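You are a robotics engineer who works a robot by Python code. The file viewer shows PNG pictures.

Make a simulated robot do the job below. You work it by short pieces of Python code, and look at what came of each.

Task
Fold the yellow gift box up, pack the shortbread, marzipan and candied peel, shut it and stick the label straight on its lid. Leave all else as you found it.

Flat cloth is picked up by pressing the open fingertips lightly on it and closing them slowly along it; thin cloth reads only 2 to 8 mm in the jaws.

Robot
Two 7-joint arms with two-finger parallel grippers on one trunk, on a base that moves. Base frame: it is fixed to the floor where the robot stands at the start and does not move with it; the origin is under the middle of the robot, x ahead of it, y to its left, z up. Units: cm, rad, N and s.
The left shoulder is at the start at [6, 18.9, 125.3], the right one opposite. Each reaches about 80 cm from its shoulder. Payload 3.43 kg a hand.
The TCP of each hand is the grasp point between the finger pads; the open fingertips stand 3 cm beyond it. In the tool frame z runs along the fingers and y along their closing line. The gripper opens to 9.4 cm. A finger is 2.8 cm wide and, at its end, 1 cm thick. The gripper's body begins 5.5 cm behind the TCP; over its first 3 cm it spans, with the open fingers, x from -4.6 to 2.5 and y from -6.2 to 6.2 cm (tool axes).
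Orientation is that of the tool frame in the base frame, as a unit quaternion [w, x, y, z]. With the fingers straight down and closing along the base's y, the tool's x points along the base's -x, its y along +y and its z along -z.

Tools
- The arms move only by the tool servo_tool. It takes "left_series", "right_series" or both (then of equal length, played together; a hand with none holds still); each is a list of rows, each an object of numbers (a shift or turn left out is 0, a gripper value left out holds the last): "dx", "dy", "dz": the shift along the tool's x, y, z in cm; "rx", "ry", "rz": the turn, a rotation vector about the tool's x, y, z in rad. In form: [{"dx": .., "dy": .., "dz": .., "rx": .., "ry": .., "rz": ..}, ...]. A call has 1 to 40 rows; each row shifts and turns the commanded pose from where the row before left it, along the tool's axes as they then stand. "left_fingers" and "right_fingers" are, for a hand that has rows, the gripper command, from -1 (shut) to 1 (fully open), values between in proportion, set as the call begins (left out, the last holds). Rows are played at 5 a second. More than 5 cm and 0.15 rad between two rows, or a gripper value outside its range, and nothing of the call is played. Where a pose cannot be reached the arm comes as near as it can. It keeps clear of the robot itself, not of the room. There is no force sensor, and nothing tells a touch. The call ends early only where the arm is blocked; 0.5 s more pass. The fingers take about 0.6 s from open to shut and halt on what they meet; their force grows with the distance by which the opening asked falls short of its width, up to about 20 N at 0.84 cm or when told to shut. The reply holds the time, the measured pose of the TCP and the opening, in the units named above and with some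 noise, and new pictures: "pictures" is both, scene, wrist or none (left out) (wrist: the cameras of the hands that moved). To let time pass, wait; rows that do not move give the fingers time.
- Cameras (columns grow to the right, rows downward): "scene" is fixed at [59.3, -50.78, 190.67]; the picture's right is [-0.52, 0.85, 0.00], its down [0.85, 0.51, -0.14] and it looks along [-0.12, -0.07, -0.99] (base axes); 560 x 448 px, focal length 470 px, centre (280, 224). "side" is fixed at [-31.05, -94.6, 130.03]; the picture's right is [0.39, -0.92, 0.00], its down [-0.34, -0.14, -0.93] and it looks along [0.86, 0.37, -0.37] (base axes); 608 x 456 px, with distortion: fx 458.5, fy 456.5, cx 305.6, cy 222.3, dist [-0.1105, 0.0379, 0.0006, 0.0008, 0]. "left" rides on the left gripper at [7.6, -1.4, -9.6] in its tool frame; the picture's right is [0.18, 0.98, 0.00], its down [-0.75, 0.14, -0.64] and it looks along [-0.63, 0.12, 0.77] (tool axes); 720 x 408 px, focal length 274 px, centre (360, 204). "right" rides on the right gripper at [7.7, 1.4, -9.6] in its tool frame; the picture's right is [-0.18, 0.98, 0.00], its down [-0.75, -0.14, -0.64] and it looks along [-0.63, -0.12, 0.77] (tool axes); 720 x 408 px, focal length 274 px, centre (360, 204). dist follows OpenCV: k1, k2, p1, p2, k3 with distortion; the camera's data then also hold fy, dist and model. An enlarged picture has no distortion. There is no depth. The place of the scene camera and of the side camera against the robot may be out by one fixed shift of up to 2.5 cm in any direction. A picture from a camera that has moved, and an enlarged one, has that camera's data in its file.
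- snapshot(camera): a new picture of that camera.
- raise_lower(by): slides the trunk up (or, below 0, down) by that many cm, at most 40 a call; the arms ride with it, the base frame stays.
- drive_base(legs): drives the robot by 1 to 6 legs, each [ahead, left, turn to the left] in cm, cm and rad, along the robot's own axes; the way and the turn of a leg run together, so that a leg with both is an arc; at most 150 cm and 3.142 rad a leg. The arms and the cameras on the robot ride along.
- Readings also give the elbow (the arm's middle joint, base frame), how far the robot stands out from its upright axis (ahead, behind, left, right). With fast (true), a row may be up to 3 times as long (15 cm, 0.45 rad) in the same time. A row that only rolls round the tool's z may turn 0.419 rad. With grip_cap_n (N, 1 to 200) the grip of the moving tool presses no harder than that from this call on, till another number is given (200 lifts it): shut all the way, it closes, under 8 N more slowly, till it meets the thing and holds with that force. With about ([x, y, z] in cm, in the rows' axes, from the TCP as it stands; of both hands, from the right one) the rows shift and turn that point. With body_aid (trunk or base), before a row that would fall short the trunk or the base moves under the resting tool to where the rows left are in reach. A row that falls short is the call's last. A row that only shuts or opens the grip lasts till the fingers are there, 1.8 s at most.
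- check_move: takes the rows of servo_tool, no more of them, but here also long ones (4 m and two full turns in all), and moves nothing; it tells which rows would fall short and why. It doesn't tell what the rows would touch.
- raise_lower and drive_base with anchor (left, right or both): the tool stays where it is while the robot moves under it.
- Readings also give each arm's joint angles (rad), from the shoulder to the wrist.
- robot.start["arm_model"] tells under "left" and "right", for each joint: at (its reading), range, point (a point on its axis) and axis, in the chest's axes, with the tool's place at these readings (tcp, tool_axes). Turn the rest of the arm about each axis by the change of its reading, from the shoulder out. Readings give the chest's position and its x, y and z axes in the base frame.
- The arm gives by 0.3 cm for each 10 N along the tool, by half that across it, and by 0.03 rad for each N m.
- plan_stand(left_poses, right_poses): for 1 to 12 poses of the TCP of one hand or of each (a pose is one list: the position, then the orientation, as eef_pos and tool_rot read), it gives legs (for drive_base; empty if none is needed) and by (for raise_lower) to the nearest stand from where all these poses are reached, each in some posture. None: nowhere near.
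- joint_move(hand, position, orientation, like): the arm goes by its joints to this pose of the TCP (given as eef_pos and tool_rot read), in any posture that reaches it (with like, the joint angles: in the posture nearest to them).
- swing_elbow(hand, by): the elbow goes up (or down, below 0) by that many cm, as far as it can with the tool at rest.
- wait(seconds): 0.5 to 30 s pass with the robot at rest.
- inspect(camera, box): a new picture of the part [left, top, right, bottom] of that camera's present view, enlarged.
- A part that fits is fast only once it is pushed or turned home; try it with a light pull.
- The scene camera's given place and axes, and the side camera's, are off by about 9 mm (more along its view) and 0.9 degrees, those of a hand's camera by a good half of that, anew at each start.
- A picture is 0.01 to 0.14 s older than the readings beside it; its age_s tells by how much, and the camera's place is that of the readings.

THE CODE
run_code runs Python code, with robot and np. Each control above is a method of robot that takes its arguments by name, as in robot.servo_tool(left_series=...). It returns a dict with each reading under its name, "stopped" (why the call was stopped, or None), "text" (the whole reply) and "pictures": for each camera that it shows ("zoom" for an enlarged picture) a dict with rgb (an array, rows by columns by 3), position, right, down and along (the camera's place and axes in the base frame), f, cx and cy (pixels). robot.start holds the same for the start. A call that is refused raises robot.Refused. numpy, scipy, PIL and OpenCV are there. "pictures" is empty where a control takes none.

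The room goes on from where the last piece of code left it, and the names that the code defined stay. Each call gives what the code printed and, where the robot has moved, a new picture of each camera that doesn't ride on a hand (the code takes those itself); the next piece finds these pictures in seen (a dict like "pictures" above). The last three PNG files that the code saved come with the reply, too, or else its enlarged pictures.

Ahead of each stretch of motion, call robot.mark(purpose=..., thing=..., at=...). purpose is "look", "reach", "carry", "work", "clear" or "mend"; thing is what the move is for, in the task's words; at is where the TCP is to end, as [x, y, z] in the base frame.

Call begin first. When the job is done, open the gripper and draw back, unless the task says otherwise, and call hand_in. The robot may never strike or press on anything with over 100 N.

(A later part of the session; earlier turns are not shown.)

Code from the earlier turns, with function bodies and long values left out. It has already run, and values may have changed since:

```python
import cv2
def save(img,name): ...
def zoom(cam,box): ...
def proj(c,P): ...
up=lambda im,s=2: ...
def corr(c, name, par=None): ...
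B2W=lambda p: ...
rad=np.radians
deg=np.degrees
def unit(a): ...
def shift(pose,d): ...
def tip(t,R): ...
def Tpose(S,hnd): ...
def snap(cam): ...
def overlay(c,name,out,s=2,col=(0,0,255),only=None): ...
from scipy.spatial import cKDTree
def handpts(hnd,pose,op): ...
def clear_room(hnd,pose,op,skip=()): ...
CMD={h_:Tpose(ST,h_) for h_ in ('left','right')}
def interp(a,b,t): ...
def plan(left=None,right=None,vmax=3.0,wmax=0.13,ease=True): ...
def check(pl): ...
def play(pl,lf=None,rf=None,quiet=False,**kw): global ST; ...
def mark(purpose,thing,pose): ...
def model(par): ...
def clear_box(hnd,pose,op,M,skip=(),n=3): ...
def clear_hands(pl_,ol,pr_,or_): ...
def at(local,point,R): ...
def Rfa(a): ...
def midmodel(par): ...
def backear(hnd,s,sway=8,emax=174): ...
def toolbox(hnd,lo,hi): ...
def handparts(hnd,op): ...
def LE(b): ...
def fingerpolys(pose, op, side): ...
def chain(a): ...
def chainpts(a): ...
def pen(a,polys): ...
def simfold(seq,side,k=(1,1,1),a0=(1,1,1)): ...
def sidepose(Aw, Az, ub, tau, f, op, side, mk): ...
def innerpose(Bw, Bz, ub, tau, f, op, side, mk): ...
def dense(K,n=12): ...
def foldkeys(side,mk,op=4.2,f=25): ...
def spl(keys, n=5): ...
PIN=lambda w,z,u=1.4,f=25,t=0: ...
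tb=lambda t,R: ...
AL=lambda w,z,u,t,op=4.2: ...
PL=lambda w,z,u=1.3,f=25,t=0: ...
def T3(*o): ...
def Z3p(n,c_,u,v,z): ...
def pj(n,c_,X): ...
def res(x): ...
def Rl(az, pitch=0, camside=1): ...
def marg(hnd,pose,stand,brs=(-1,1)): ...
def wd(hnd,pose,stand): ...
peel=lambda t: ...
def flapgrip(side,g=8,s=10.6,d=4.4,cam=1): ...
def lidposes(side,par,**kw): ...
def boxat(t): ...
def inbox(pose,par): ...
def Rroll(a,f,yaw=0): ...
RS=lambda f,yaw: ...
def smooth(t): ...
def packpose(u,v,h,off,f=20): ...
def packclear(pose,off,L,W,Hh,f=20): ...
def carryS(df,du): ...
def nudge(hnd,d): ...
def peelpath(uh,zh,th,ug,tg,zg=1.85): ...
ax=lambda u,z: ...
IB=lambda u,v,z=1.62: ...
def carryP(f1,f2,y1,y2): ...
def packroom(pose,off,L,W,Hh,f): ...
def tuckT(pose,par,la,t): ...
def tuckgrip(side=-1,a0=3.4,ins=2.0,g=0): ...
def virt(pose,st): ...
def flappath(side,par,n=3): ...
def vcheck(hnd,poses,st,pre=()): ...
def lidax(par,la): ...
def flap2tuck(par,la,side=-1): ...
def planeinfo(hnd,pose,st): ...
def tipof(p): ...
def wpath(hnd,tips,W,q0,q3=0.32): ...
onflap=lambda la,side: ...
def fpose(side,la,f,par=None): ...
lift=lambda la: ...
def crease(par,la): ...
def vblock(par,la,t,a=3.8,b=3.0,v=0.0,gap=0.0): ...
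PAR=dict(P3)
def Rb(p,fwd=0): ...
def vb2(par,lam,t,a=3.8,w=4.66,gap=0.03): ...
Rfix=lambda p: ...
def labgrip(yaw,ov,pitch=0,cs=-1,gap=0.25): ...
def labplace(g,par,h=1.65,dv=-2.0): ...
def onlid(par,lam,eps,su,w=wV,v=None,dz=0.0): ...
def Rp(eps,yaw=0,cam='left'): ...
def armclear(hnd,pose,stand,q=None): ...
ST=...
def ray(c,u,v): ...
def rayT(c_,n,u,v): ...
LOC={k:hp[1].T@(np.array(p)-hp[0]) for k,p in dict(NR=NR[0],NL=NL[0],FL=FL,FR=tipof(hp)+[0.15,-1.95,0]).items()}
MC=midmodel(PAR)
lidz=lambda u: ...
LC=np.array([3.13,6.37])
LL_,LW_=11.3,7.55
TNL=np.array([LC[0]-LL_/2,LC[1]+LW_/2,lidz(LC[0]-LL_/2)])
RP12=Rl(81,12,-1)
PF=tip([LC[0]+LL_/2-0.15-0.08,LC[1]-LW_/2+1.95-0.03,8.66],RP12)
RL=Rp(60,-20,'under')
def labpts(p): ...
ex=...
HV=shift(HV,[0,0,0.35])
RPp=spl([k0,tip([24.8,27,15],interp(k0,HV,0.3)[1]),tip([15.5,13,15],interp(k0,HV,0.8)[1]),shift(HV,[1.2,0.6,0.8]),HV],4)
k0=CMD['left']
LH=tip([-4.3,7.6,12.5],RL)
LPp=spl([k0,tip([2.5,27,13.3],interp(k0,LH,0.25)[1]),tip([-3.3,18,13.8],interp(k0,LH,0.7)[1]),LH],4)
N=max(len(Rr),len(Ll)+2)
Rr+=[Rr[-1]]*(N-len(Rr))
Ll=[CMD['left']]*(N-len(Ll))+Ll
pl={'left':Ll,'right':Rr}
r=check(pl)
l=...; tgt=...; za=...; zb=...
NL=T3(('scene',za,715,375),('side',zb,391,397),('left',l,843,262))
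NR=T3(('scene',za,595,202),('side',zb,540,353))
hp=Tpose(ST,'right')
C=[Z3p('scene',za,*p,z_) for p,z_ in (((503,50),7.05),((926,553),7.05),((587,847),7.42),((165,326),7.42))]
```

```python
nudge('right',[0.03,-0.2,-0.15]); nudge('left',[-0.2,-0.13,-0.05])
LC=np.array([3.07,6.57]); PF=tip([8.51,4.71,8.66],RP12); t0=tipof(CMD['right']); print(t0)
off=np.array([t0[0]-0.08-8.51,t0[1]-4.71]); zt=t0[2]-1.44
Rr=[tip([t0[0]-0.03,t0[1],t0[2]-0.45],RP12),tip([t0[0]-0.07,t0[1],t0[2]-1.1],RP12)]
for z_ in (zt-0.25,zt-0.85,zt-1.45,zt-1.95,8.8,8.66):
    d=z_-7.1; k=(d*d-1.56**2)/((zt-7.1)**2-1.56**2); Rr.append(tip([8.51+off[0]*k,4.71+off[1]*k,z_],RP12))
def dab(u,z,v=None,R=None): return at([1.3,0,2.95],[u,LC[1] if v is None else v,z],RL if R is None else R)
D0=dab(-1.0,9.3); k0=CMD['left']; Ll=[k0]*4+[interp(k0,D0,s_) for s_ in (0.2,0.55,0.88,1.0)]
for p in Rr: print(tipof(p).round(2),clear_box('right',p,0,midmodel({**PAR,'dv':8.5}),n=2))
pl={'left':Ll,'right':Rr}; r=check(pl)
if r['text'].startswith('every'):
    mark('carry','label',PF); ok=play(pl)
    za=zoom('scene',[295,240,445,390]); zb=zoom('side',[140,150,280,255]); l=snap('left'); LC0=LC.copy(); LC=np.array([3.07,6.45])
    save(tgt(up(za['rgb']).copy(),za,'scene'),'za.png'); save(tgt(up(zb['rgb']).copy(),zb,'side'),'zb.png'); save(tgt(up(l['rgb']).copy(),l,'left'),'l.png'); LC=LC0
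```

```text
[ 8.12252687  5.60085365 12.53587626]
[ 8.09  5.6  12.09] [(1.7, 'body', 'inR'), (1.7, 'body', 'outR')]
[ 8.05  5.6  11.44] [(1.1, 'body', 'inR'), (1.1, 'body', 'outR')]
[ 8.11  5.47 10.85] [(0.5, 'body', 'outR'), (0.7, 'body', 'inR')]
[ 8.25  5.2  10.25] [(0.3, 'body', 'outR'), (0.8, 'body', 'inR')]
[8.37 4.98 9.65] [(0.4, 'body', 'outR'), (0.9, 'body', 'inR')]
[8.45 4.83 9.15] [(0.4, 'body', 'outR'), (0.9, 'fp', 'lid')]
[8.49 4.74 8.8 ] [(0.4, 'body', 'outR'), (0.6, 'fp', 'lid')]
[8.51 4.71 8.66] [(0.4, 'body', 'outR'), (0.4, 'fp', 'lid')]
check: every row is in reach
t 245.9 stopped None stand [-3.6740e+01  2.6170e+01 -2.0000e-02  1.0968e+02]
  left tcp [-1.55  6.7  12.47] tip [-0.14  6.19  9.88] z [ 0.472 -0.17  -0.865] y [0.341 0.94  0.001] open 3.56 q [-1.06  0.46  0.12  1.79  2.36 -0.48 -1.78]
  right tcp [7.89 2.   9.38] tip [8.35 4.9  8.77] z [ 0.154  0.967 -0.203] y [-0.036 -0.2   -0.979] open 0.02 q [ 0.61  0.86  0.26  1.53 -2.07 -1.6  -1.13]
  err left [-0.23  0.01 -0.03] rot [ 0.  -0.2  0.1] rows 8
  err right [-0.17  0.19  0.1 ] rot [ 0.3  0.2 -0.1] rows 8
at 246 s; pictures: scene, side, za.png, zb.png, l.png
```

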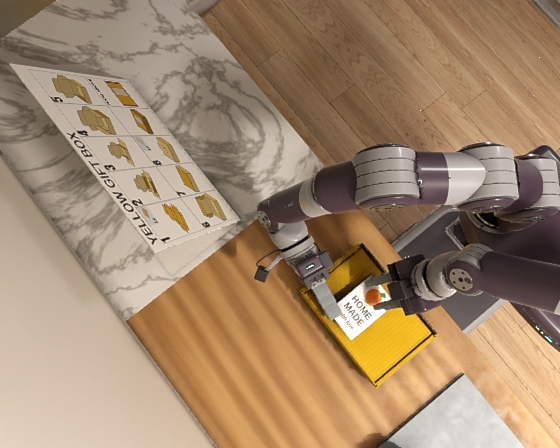

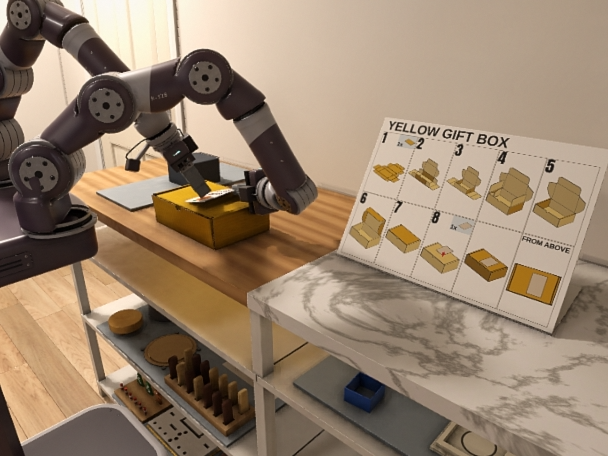

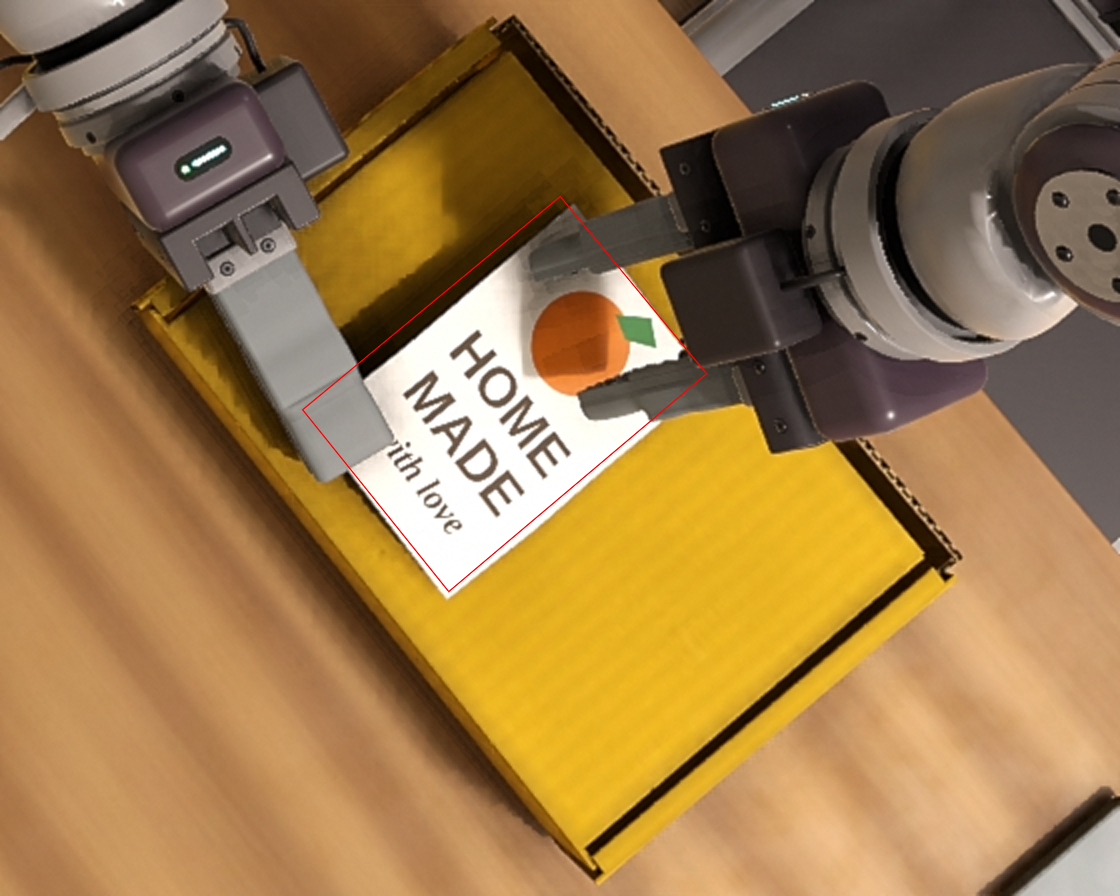

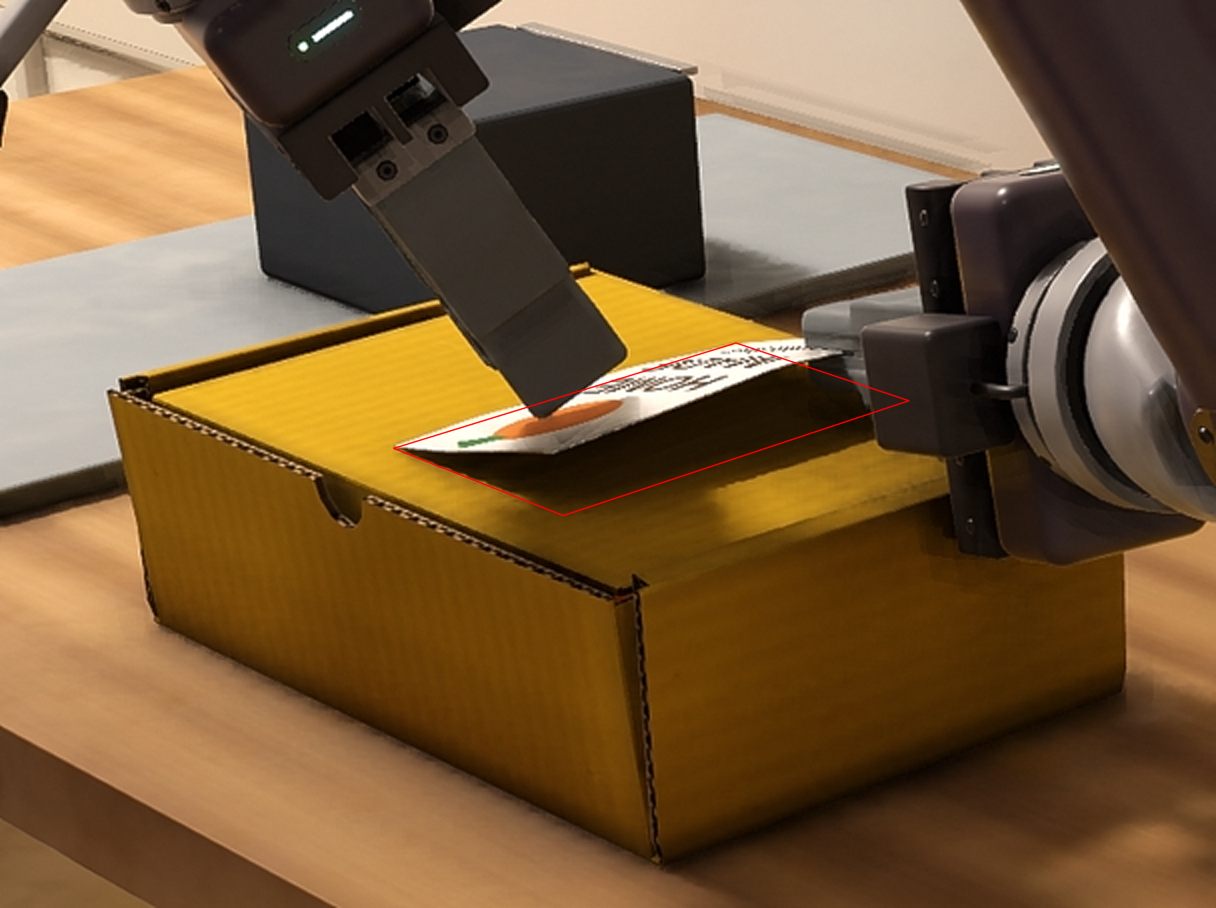

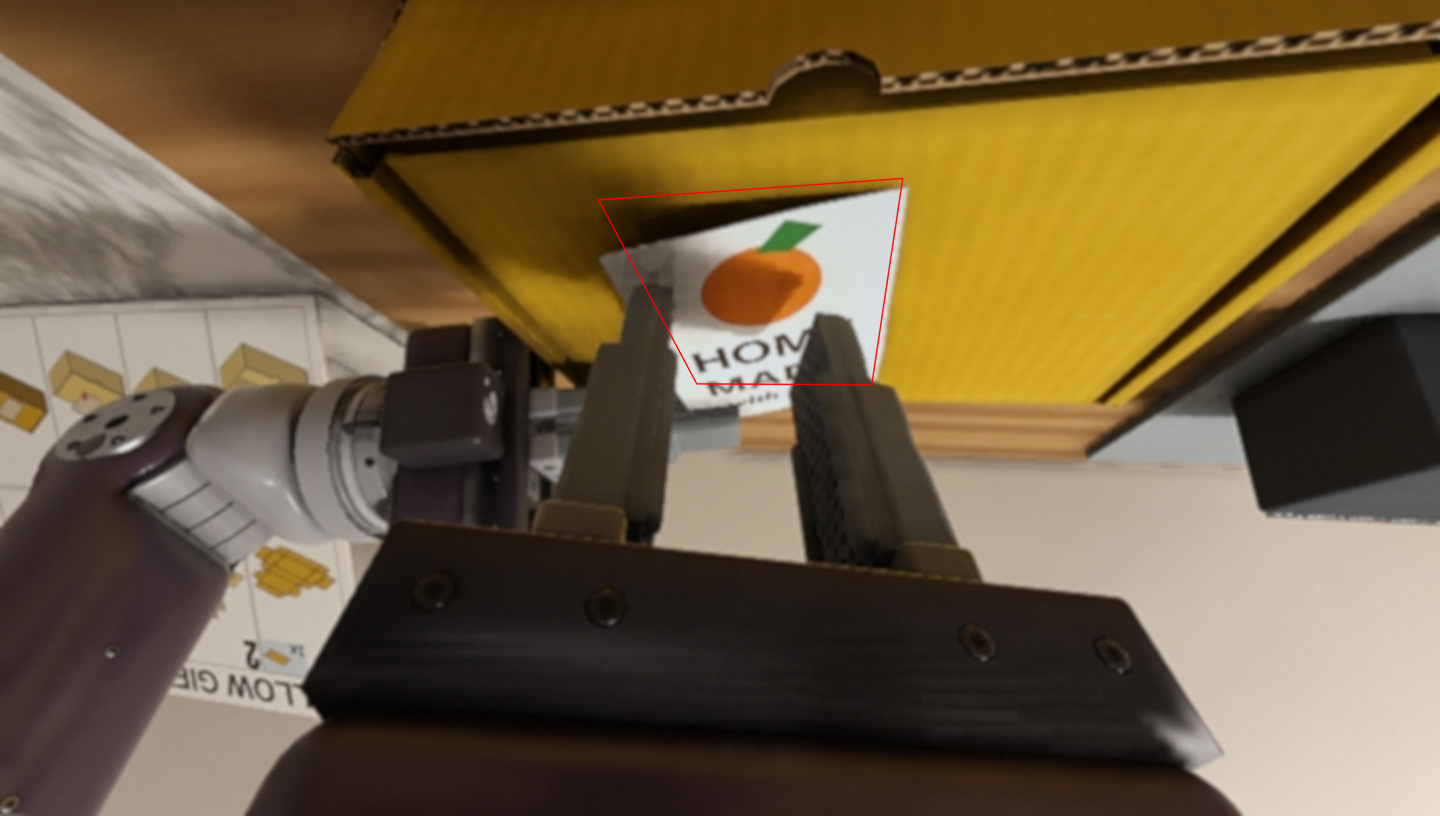

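```python
nudge('left',[-0.15,0,0]); LC=np.array([3.07,6.62])
pl={'left':[dab(-1.0,z_) for z_ in (8.7,7.9,7.3,6.95,6.8,6.8)]}; r=check(pl)
if r['text'].startswith('every'):
    mark('work','label',pl['left'][-1]); ok=play(pl)
    za=zoom('scene',[295,240,445,390]); zb=zoom('side',[140,150,280,255]); l=snap('left'); LC0=LC.copy(); LC=np.array([3.07,6.45])
    save(tgt(up(za['rgb']).copy(),za,'scene'),'za.png'); save(tgt(up(zb['rgb']).copy(),zb,'side'),'zb.png'); save(up(l['rgb']),'l.png'); LC=LC0
```

```text
check: every row is in reach
t 247.2 stopped None stand [-3.6800e+01  2.6190e+01 -2.0000e-02  1.0969e+02]
  left tcp [-1.24  6.68 10.35] tip [0.19 6.16 7.76] z [ 0.476 -0.173 -0.862] y [0.343 0.939 0.001] open 3.58 q [-1.06  0.48  0.17  1.78  2.27 -0.44 -1.69]
  right tcp [7.89 2.12 9.43] tip [8.35 5.02 8.82] z [ 0.154  0.967 -0.203] y [-0.036 -0.2   -0.979] open 0.02 q [ 0.61  0.86  0.26  1.53 -2.07 -1.6  -1.13]
  err left [ 0.09 -0.06  0.35] rot [-0.1 -0.4 -0.1] rows 6
at 247 s; pictures: scene, side, za.png, zb.png, l.png
```

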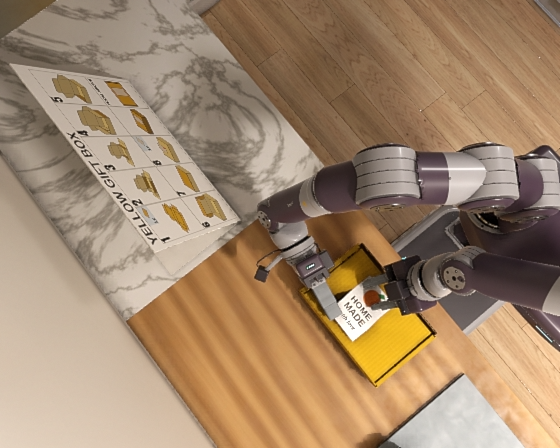

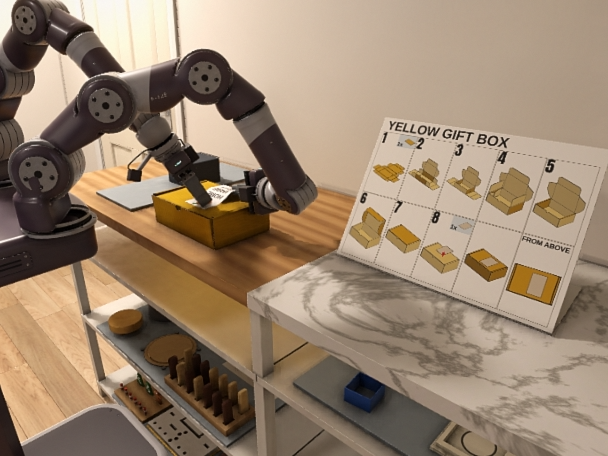

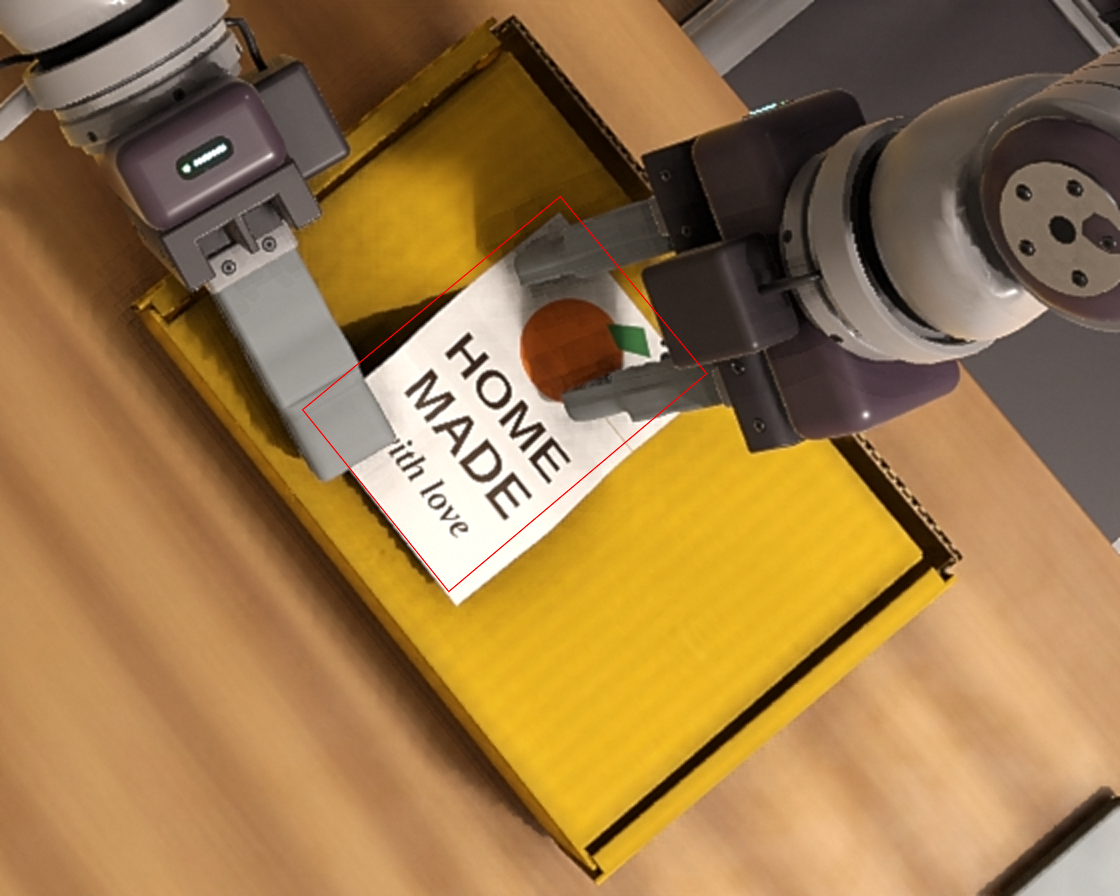

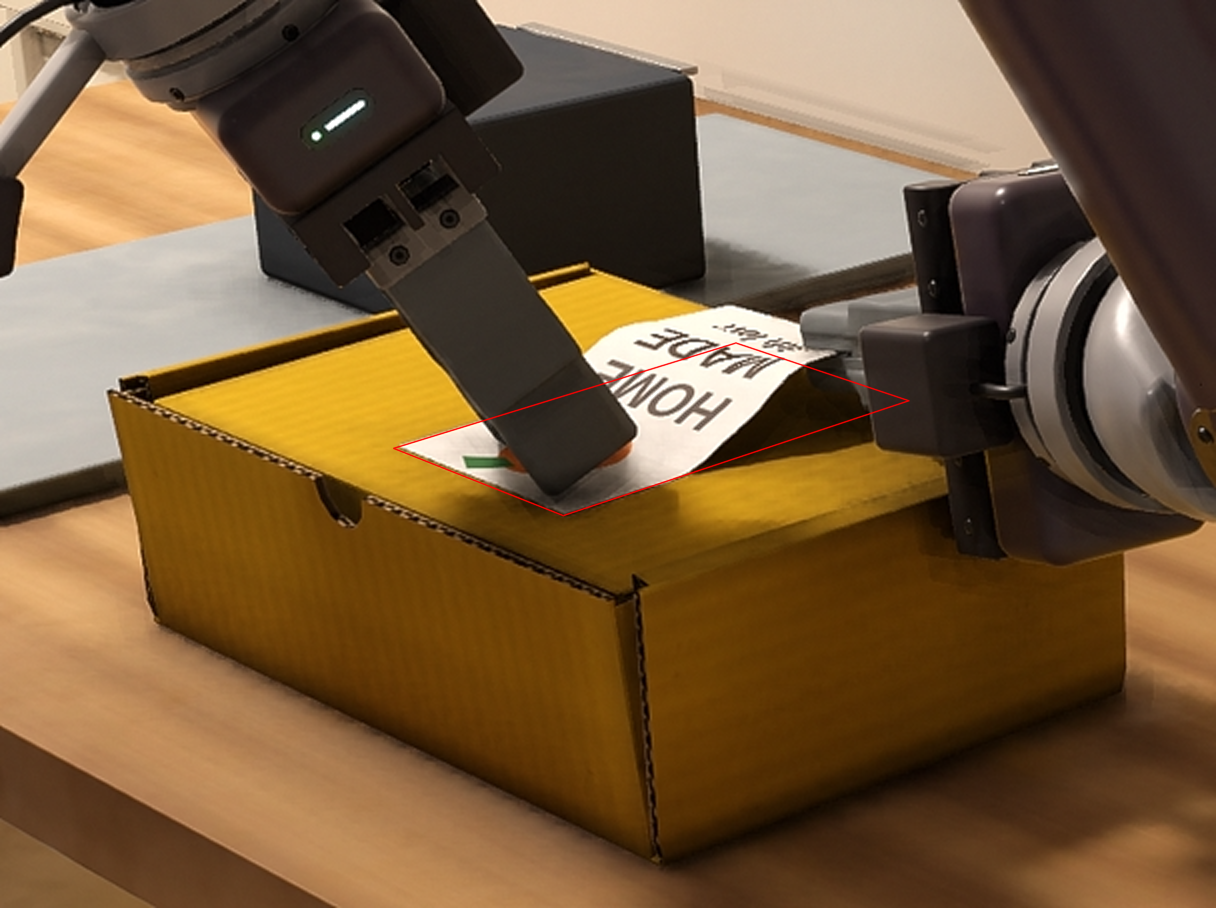

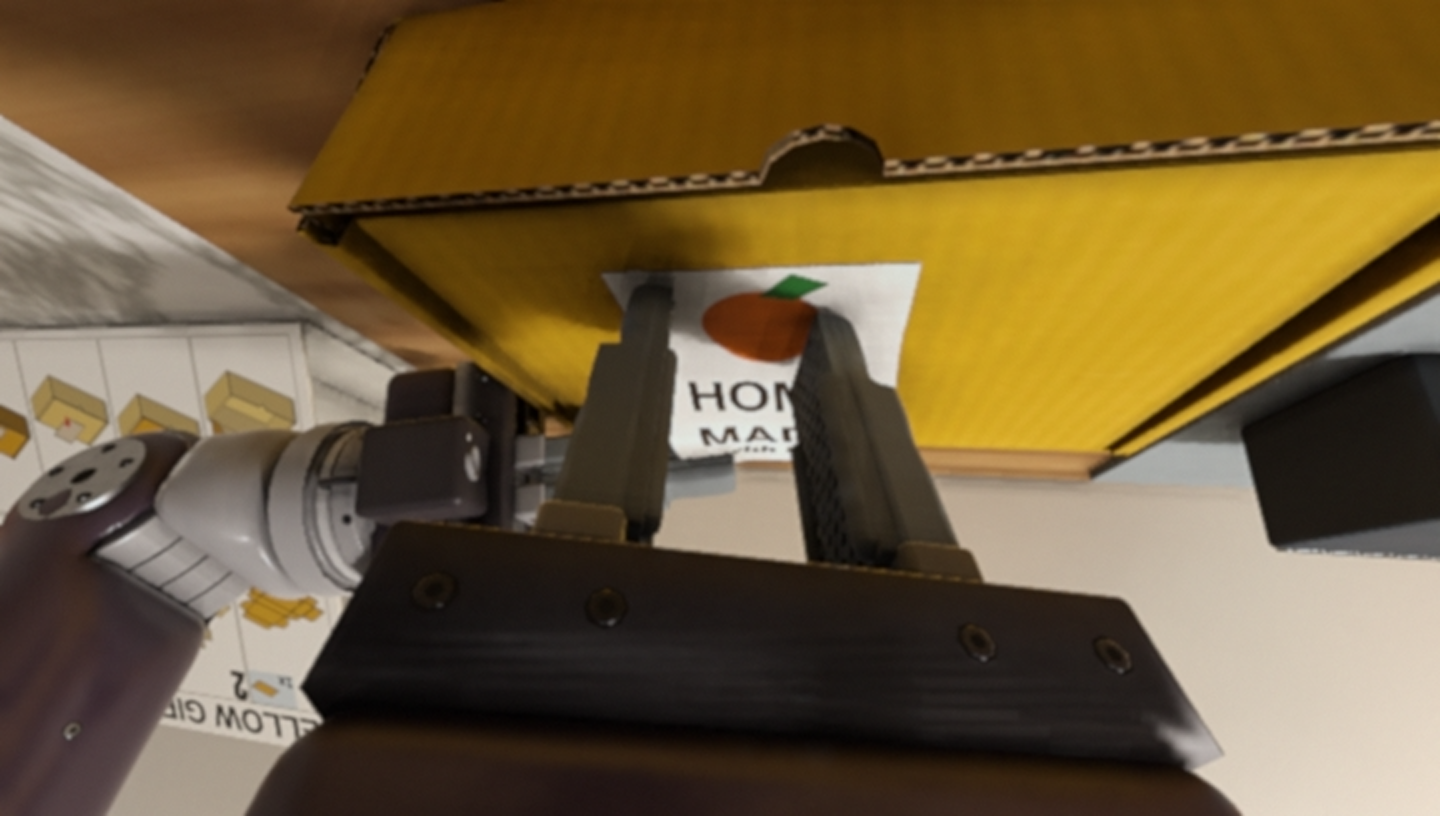

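```python
a=CMD['right']; z_=a[1][:,2]; up_=np.array([0,0,1.])
Rr=[shift(a,0.2*up_),shift(a,0.25*up_),shift(a,0.2*up_-0.6*z_),shift(a,0.1*up_-1.5*z_),shift(a,0.05*up_-2.5*z_),shift(a,0.2*up_-3.6*z_)]
Rend=tip([6.5,-4.5,14.0],Rl(72,24,-1)); old=CMD['right']; CMD['right']=Rr[-1]
Rr+=plan(right=spl([Rr[-1],tip(tipof(Rr[-1])+[-0.6,-2.4,1.6],interp(a,Rend,0.35)[1]),Rend],3),vmax=1.8)['right']; CMD['right']=old
for p in Rr: print(tipof(p).round(2),clear_box('right',p,0.7,midmodel({**PAR,'dv':8.5}),n=1),clear_room('right',p,0.7))
pl={'right':Rr}; r=check(pl)
if r['text'].startswith('every'):
    mark('clear','label',Rend); ok=play(pl,rf=0.7)
    za=zoom('scene',[295,240,445,390]); zb=zoom('side',[140,150,280,255]); l=snap('left'); LC0=LC.copy(); LC=np.array([3.07,6.45])
    save(tgt(up(za['rgb']).copy(),za,'scene'),'za.png'); save(up(zb['rgb']),'zb.png'); save(up(snap('right')['rgb']),'r.png'); LC=LC0
```

```text
[8.51 4.71 8.86] [(0.3, 'fp', 'lid')] (3.28, 'wrist', 'card1')
[8.51 4.71 8.91] [(0.4, 'fp', 'lid')] (3.31, 'wrist', 'card1')
[8.42 4.13 8.98] [(0.4, 'fp', 'lid')] (3.16, 'wrist', 'card1')
[8.28 3.26 9.07] [(0.5, 'fp', 'lid')] (2.99, 'wrist', 'card1')
[8.13 2.29 9.23] [(0.7, 'fp', 'lid')] (2.69, 'wrist', 'card1')
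[7.96 1.23 9.61] [(1.0, 'fp', 'lid')] (2.85, 'wrist', 'card1')
[ 7.8   0.6  10.01] [(1.4, 'fp', 'inR')] (3.57, 'wrist', 'card1')
[ 7.49 -0.64 10.83] [(2.3, 'fp', 'lid')] (4.34, 'cam', 'card2')
[ 7.19 -1.83 11.73] [(3.1, 'fp', 'inR')] (3.26, 'cam', 'card2')
[ 6.9  -2.98 12.68] [(4.0, 'fp', 'inR')] (2.47, 'cam', 'card2')
[ 6.6  -4.1  13.65] [(5.2, 'fp', 'inR')] (2.02, 'cam', 'card2')
[ 6.5 -4.5 14. ] [(5.6, 'fp', 'outR')] (1.92, 'cam', 'card2')
check: every row is in reach
t 250.0 stopped None stand [-3.6800e+01  2.6160e+01 -2.0000e-02  1.0968e+02]
  left tcp [-1.22  6.67 10.34] tip [0.2  6.15 7.75] z [ 0.474 -0.171 -0.864] y [0.345 0.939 0.003] open 3.58 q [-1.06  0.48  0.17  1.78  2.27 -0.44 -1.69]
  right tcp [ 5.53 -7.09 15.29] tip [ 6.37 -4.48 14.08] z [ 0.281  0.871 -0.404] y [-0.122 -0.385 -0.915] open 0.65 q [ 0.81  0.67  0.19  1.57 -2.21 -1.55 -0.96]
  err right [-0.12  0.02  0.07] rot [ 0.1 -0.2  0.2] rows 12
at 250 s; pictures: scene, side, za.png, zb.png, r.png
```

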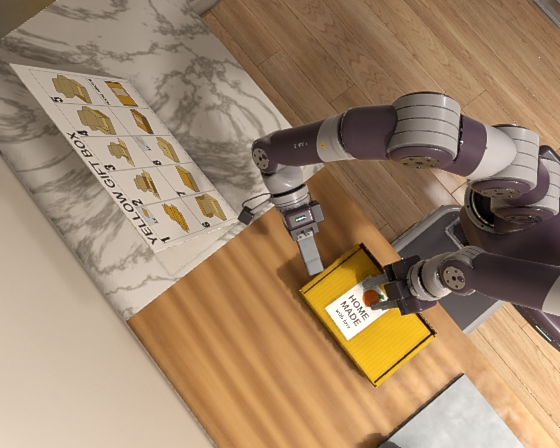

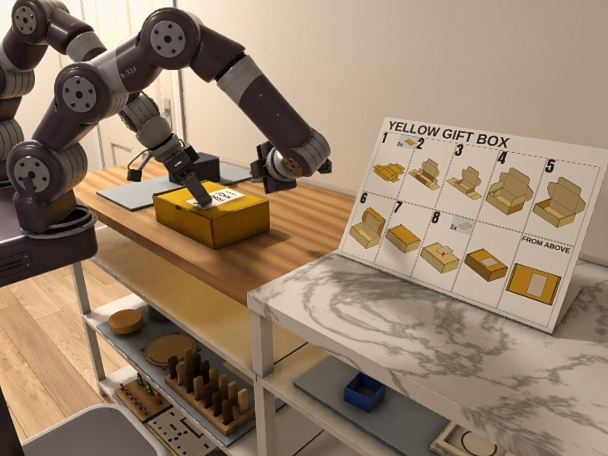

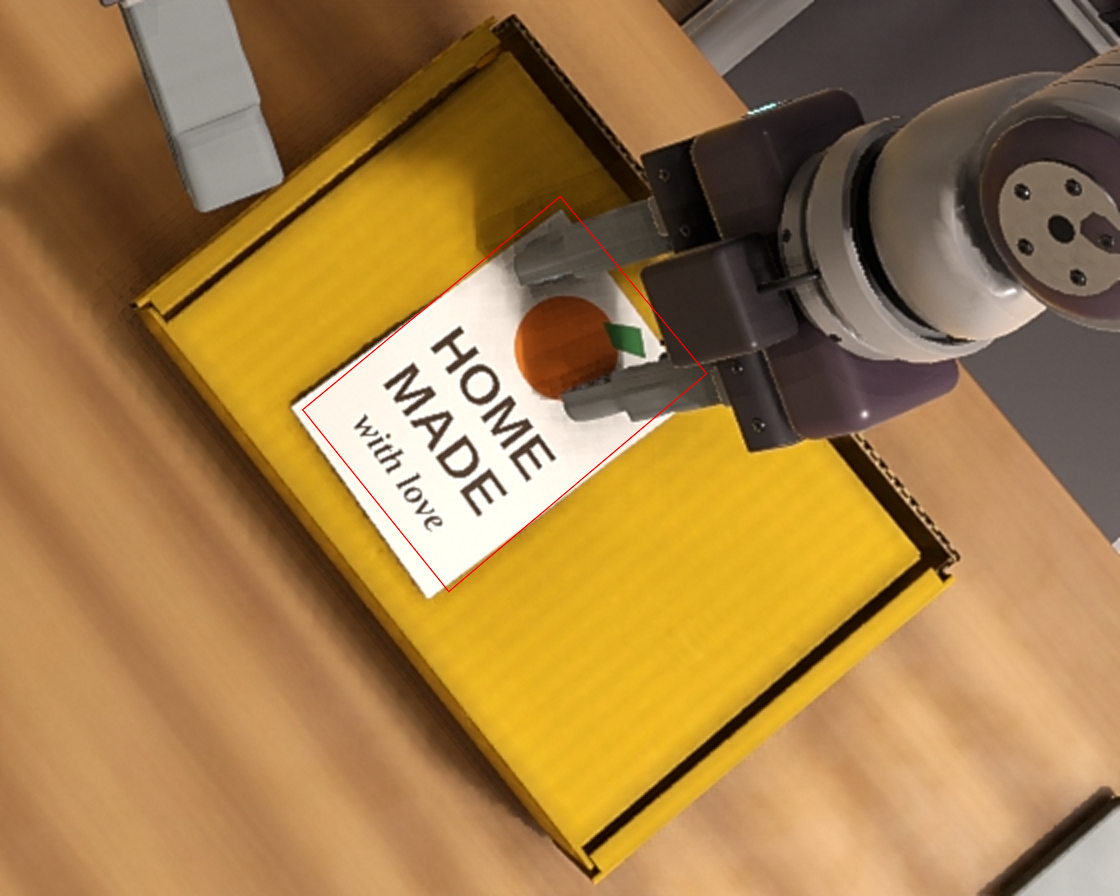

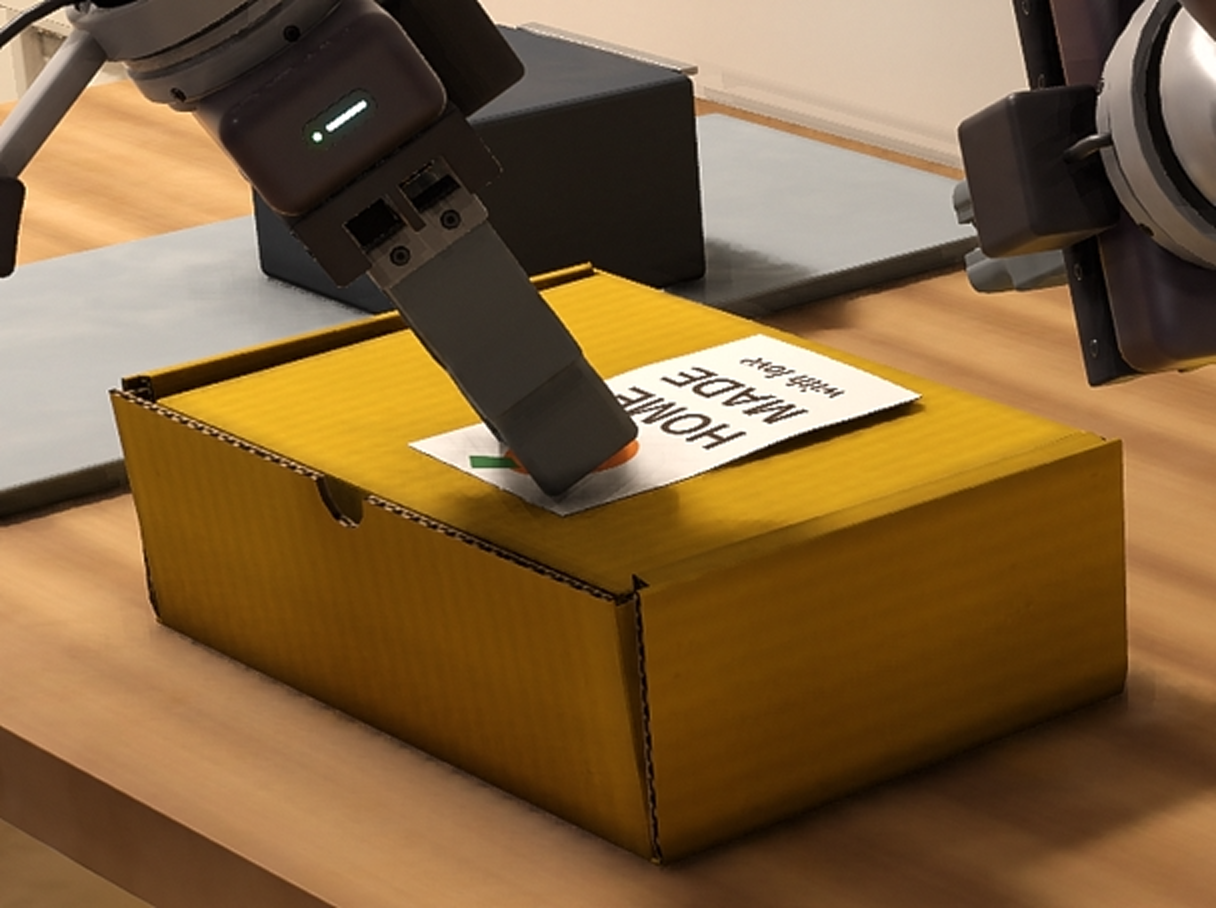

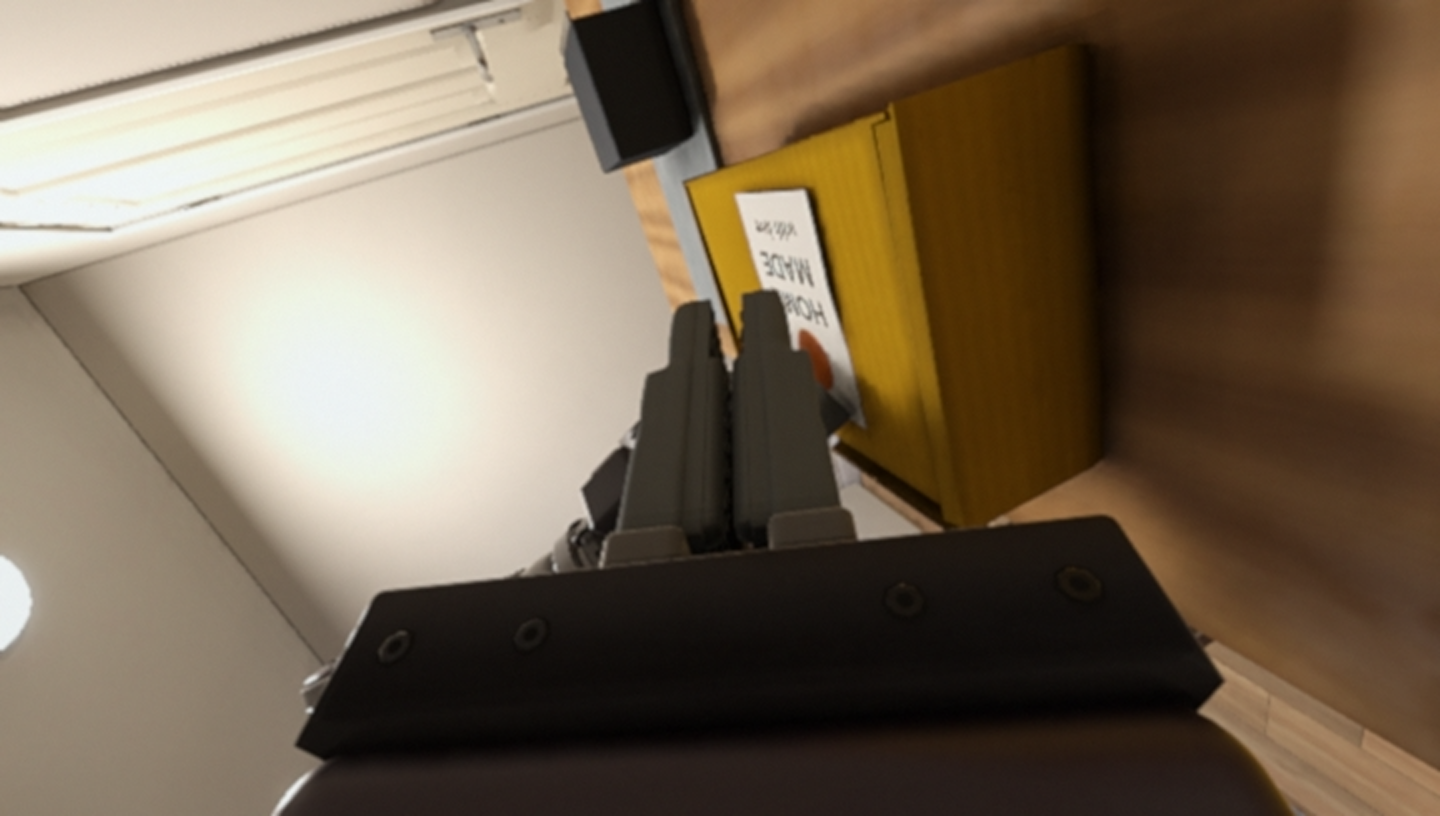

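```python
zc=lambda u:7.15+(u+1)*0.028
LC=np.array([3.4,6.55]); Lr=[]; up0,yp=-1.0,-20
for u_,y_ in ((1.5,-15),(3.9,-10),(6.2,-6),(8.3,-4)):
    Ra,Rm_,Rb_=Rp(60,yp,'under'),Rp(60,(yp+y_)/2,'under'),Rp(60,y_,'under')
    Lr+=[dab(up0+0.1,zc(up0)+0.55,R=Ra),dab(up0+0.6*(u_-up0),zc(u_)+0.95,R=Rm_),dab(u_,zc(u_)+0.55,R=Rb_),dab(u_,zc(u_)-0.25,R=Rb_),dab(u_,zc(u_)-0.27,R=Rb_)]; up0,yp=u_,y_
Lr+=[dab(up0,zc(up0)+0.6,R=Rb_),dab(up0-0.3,zc(up0)+1.6,R=Rb_)]
print(min(clear_hands(p,3.6,CMD['right'],0.7)[0] for p in Lr))
pl={'left':Lr}; r=check(pl)
if r['text'].startswith('every'):
    mark('work','label',Lr[-3]); ok=play(pl)
    zb=zoom('side',[175,175,255,225]); zr=zoom('right',[330,60,490,240]); zl=zoom('left',[230,0,500,200])
    save(up(zb['rgb']),'zb.png'); save(up(zr['rgb']),'zr.png'); save(up(zl['rgb']),'zl.png')
```

```text
5.3
check: every row is in reach
t 254.9 stopped None stand [-3.6740e+01  2.6140e+01 -2.0000e-02  1.0968e+02]
  left tcp [ 7.77  6.57 12.37] tip [9.27 6.45 9.78] z [ 0.5   -0.04  -0.865] y [ 0.073  0.997 -0.004] open 3.57 q [-0.93  0.69  0.04  1.48  2.5  -0.68 -1.83]
  right tcp [ 5.56 -7.07 15.26] tip [ 6.39 -4.45 14.06] z [ 0.279  0.873 -0.401] y [-0.123 -0.381 -0.916] open 0.65 q [ 0.81  0.67  0.19  1.57 -2.21 -1.55 -0.96]
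  err left [ 0.12 -0.    0.15] rot [-0.2 -0.1 -0.2] rows 22
at 255 s; pictures: scene, side, zb.png, zr.png, zl.png
```

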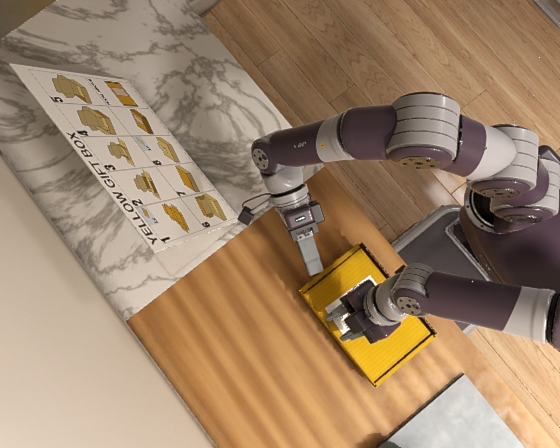

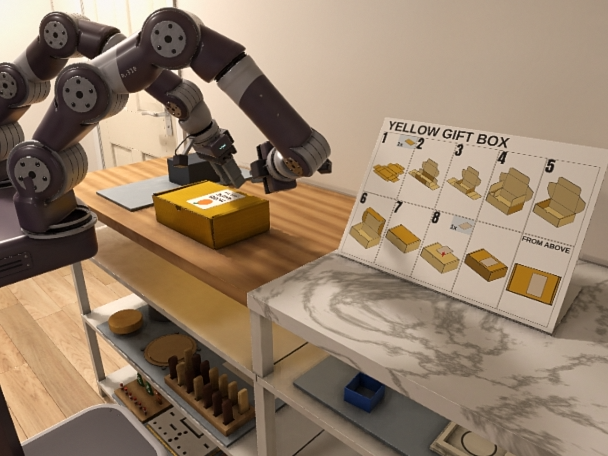

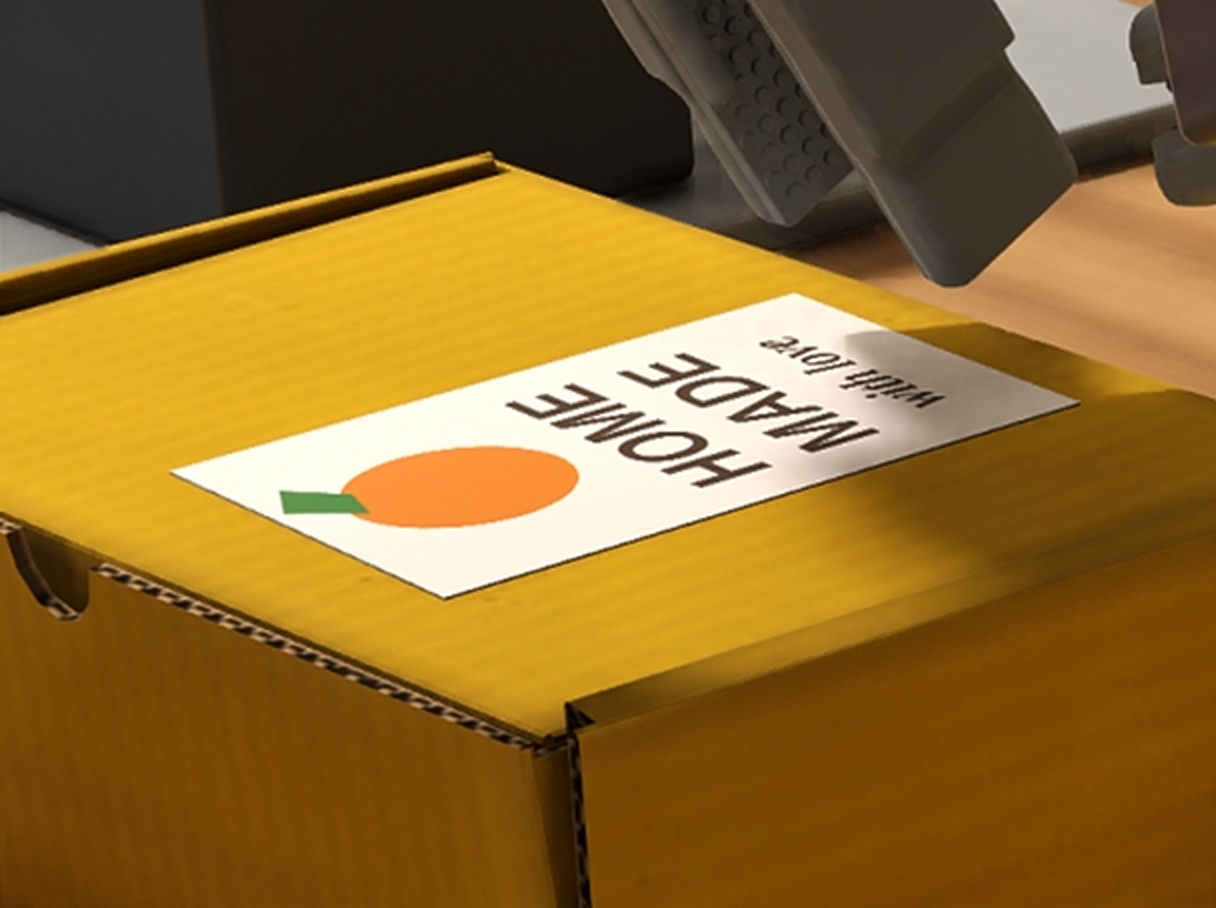

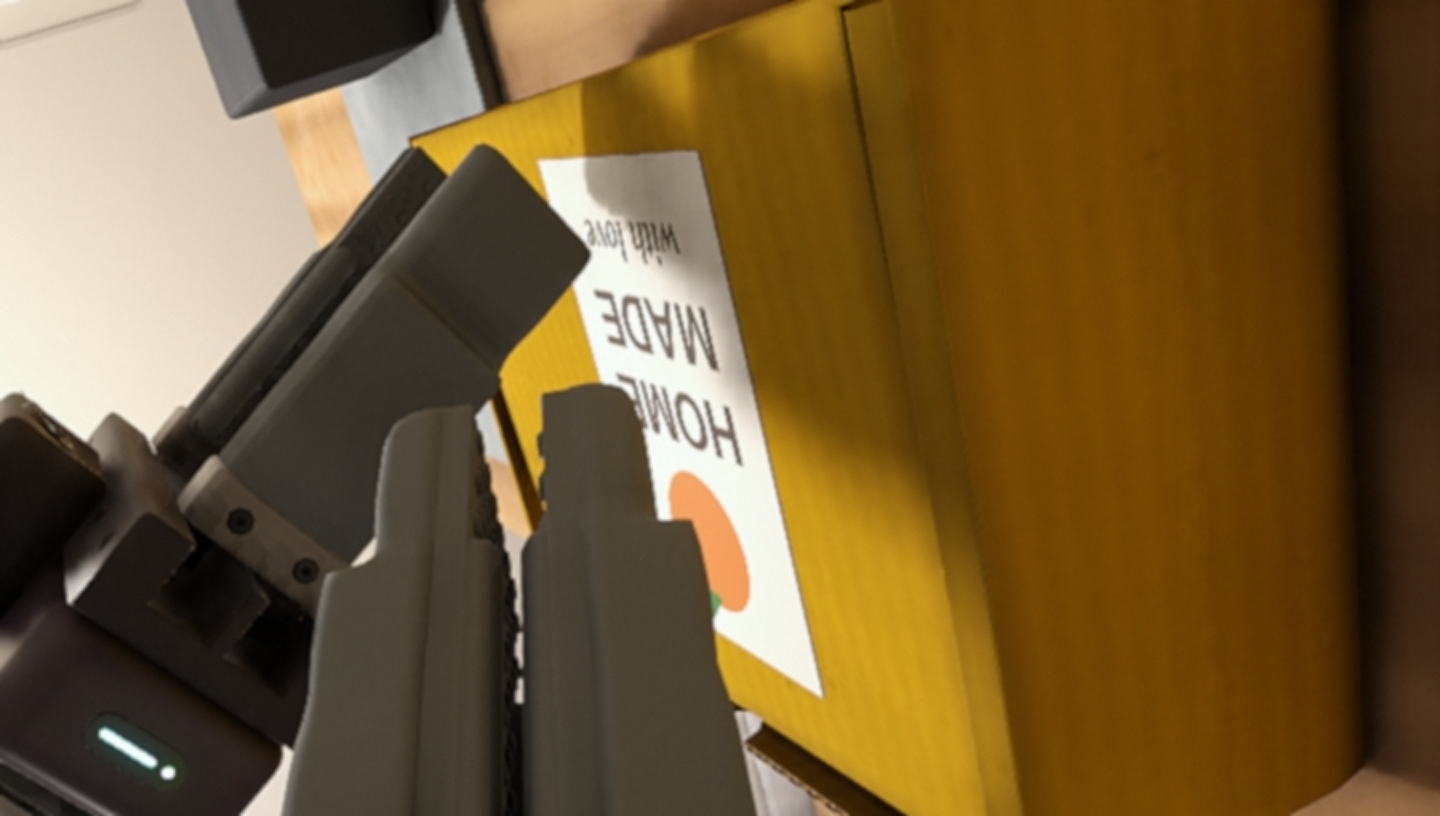

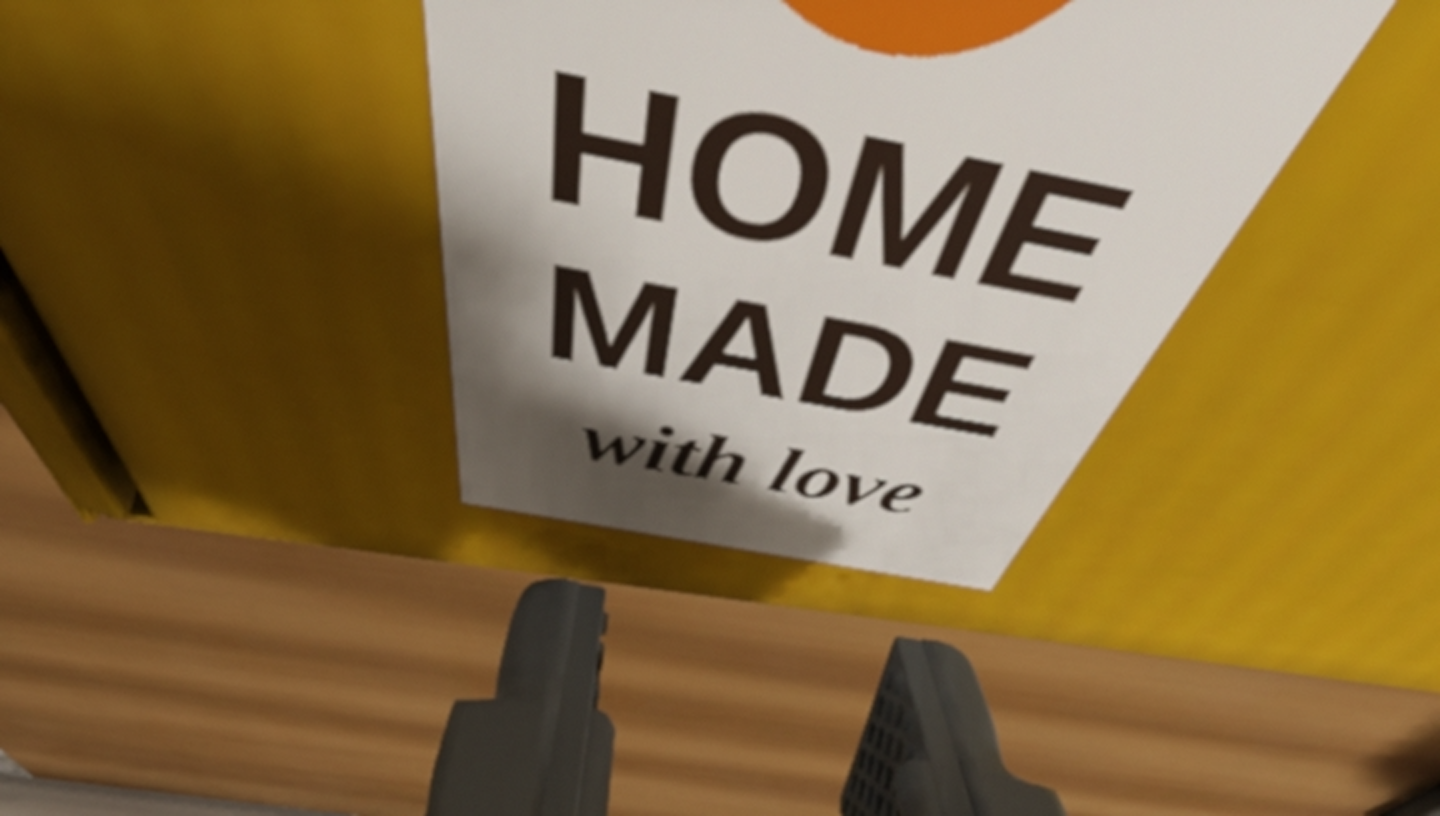

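```python
def quad(im):
    hsv=cv2.cvtColor(im,cv2.COLOR_RGB2HSV); m=((hsv[...,1]<70)&(hsv[...,2]>120)).astype(np.uint8)
    cs,_=cv2.findContours(m,cv2.RETR_EXTERNAL,cv2.CHAIN_APPROX_NONE); c=max(cs,key=cv2.contourArea)[:,0].astype(float)
    q=cv2.approxPolyDP(c.astype(np.float32)[:,None],12,True)[:,0]; return c,q
im=up(zb['rgb']).copy(); im[:270]=0; c,q=quad(im); print(q)
for a,b in zip(q,np.roll(q,-1,0)):
    d=unit(np.r_[b-a,0])[:2]; n=np.array([-d[1],d[0]]); s_=(c-a)@d; e=(c-a)@n; L_=np.linalg.norm(b-a); k=(np.abs(e)<12)&(s_>10)&(s_<L_-10)
    print('edge px',round(L_),[round(float(e[k&(np.abs(s_/L_-f)<0.05)].mean()),1) for f in np.arange(0.1,0.95,0.1)])
print([Z3p('side',zb,*p,7.3) for p in q])
zf=zoom('side',[145,185,225,255]); za=zoom('scene',[330,235,410,315]); save(up(zf['rgb']),'zf.png'); save(up(za['rgb']),'za.png')
```

```text
[[1074.  402.]
 [ 793.  294.]
 [ 173.  471.]
 [ 447.  596.]]
edge px 301 [-0.6, -0.8, -1.0, -0.9, -0.9, -0.7, 0.2, 0.6, 0.5]
edge px 645 [-0.4, -0.3, -0.3, -0.3, -0.3, -0.3, -0.2, -0.1, -0.1]
edge px 301 [1.5, 1.5, 1.6, 1.6, 1.7, 1.7, 1.8, 1.9, 2.0]
edge px 656 [-0.1, 0.1, 0.3, 0.5, 0.5, 0.4, 0.3, 0.3, 0.2]
[array([8.88, 2.37, 7.3 ]), array([9.35, 9.87, 7.3 ]), array([-2.38,  9.72,  7.3 ]), array([-2.8 ,  2.24,  7.3 ])]
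at 255 s; pictures: zf.png, za.png
```

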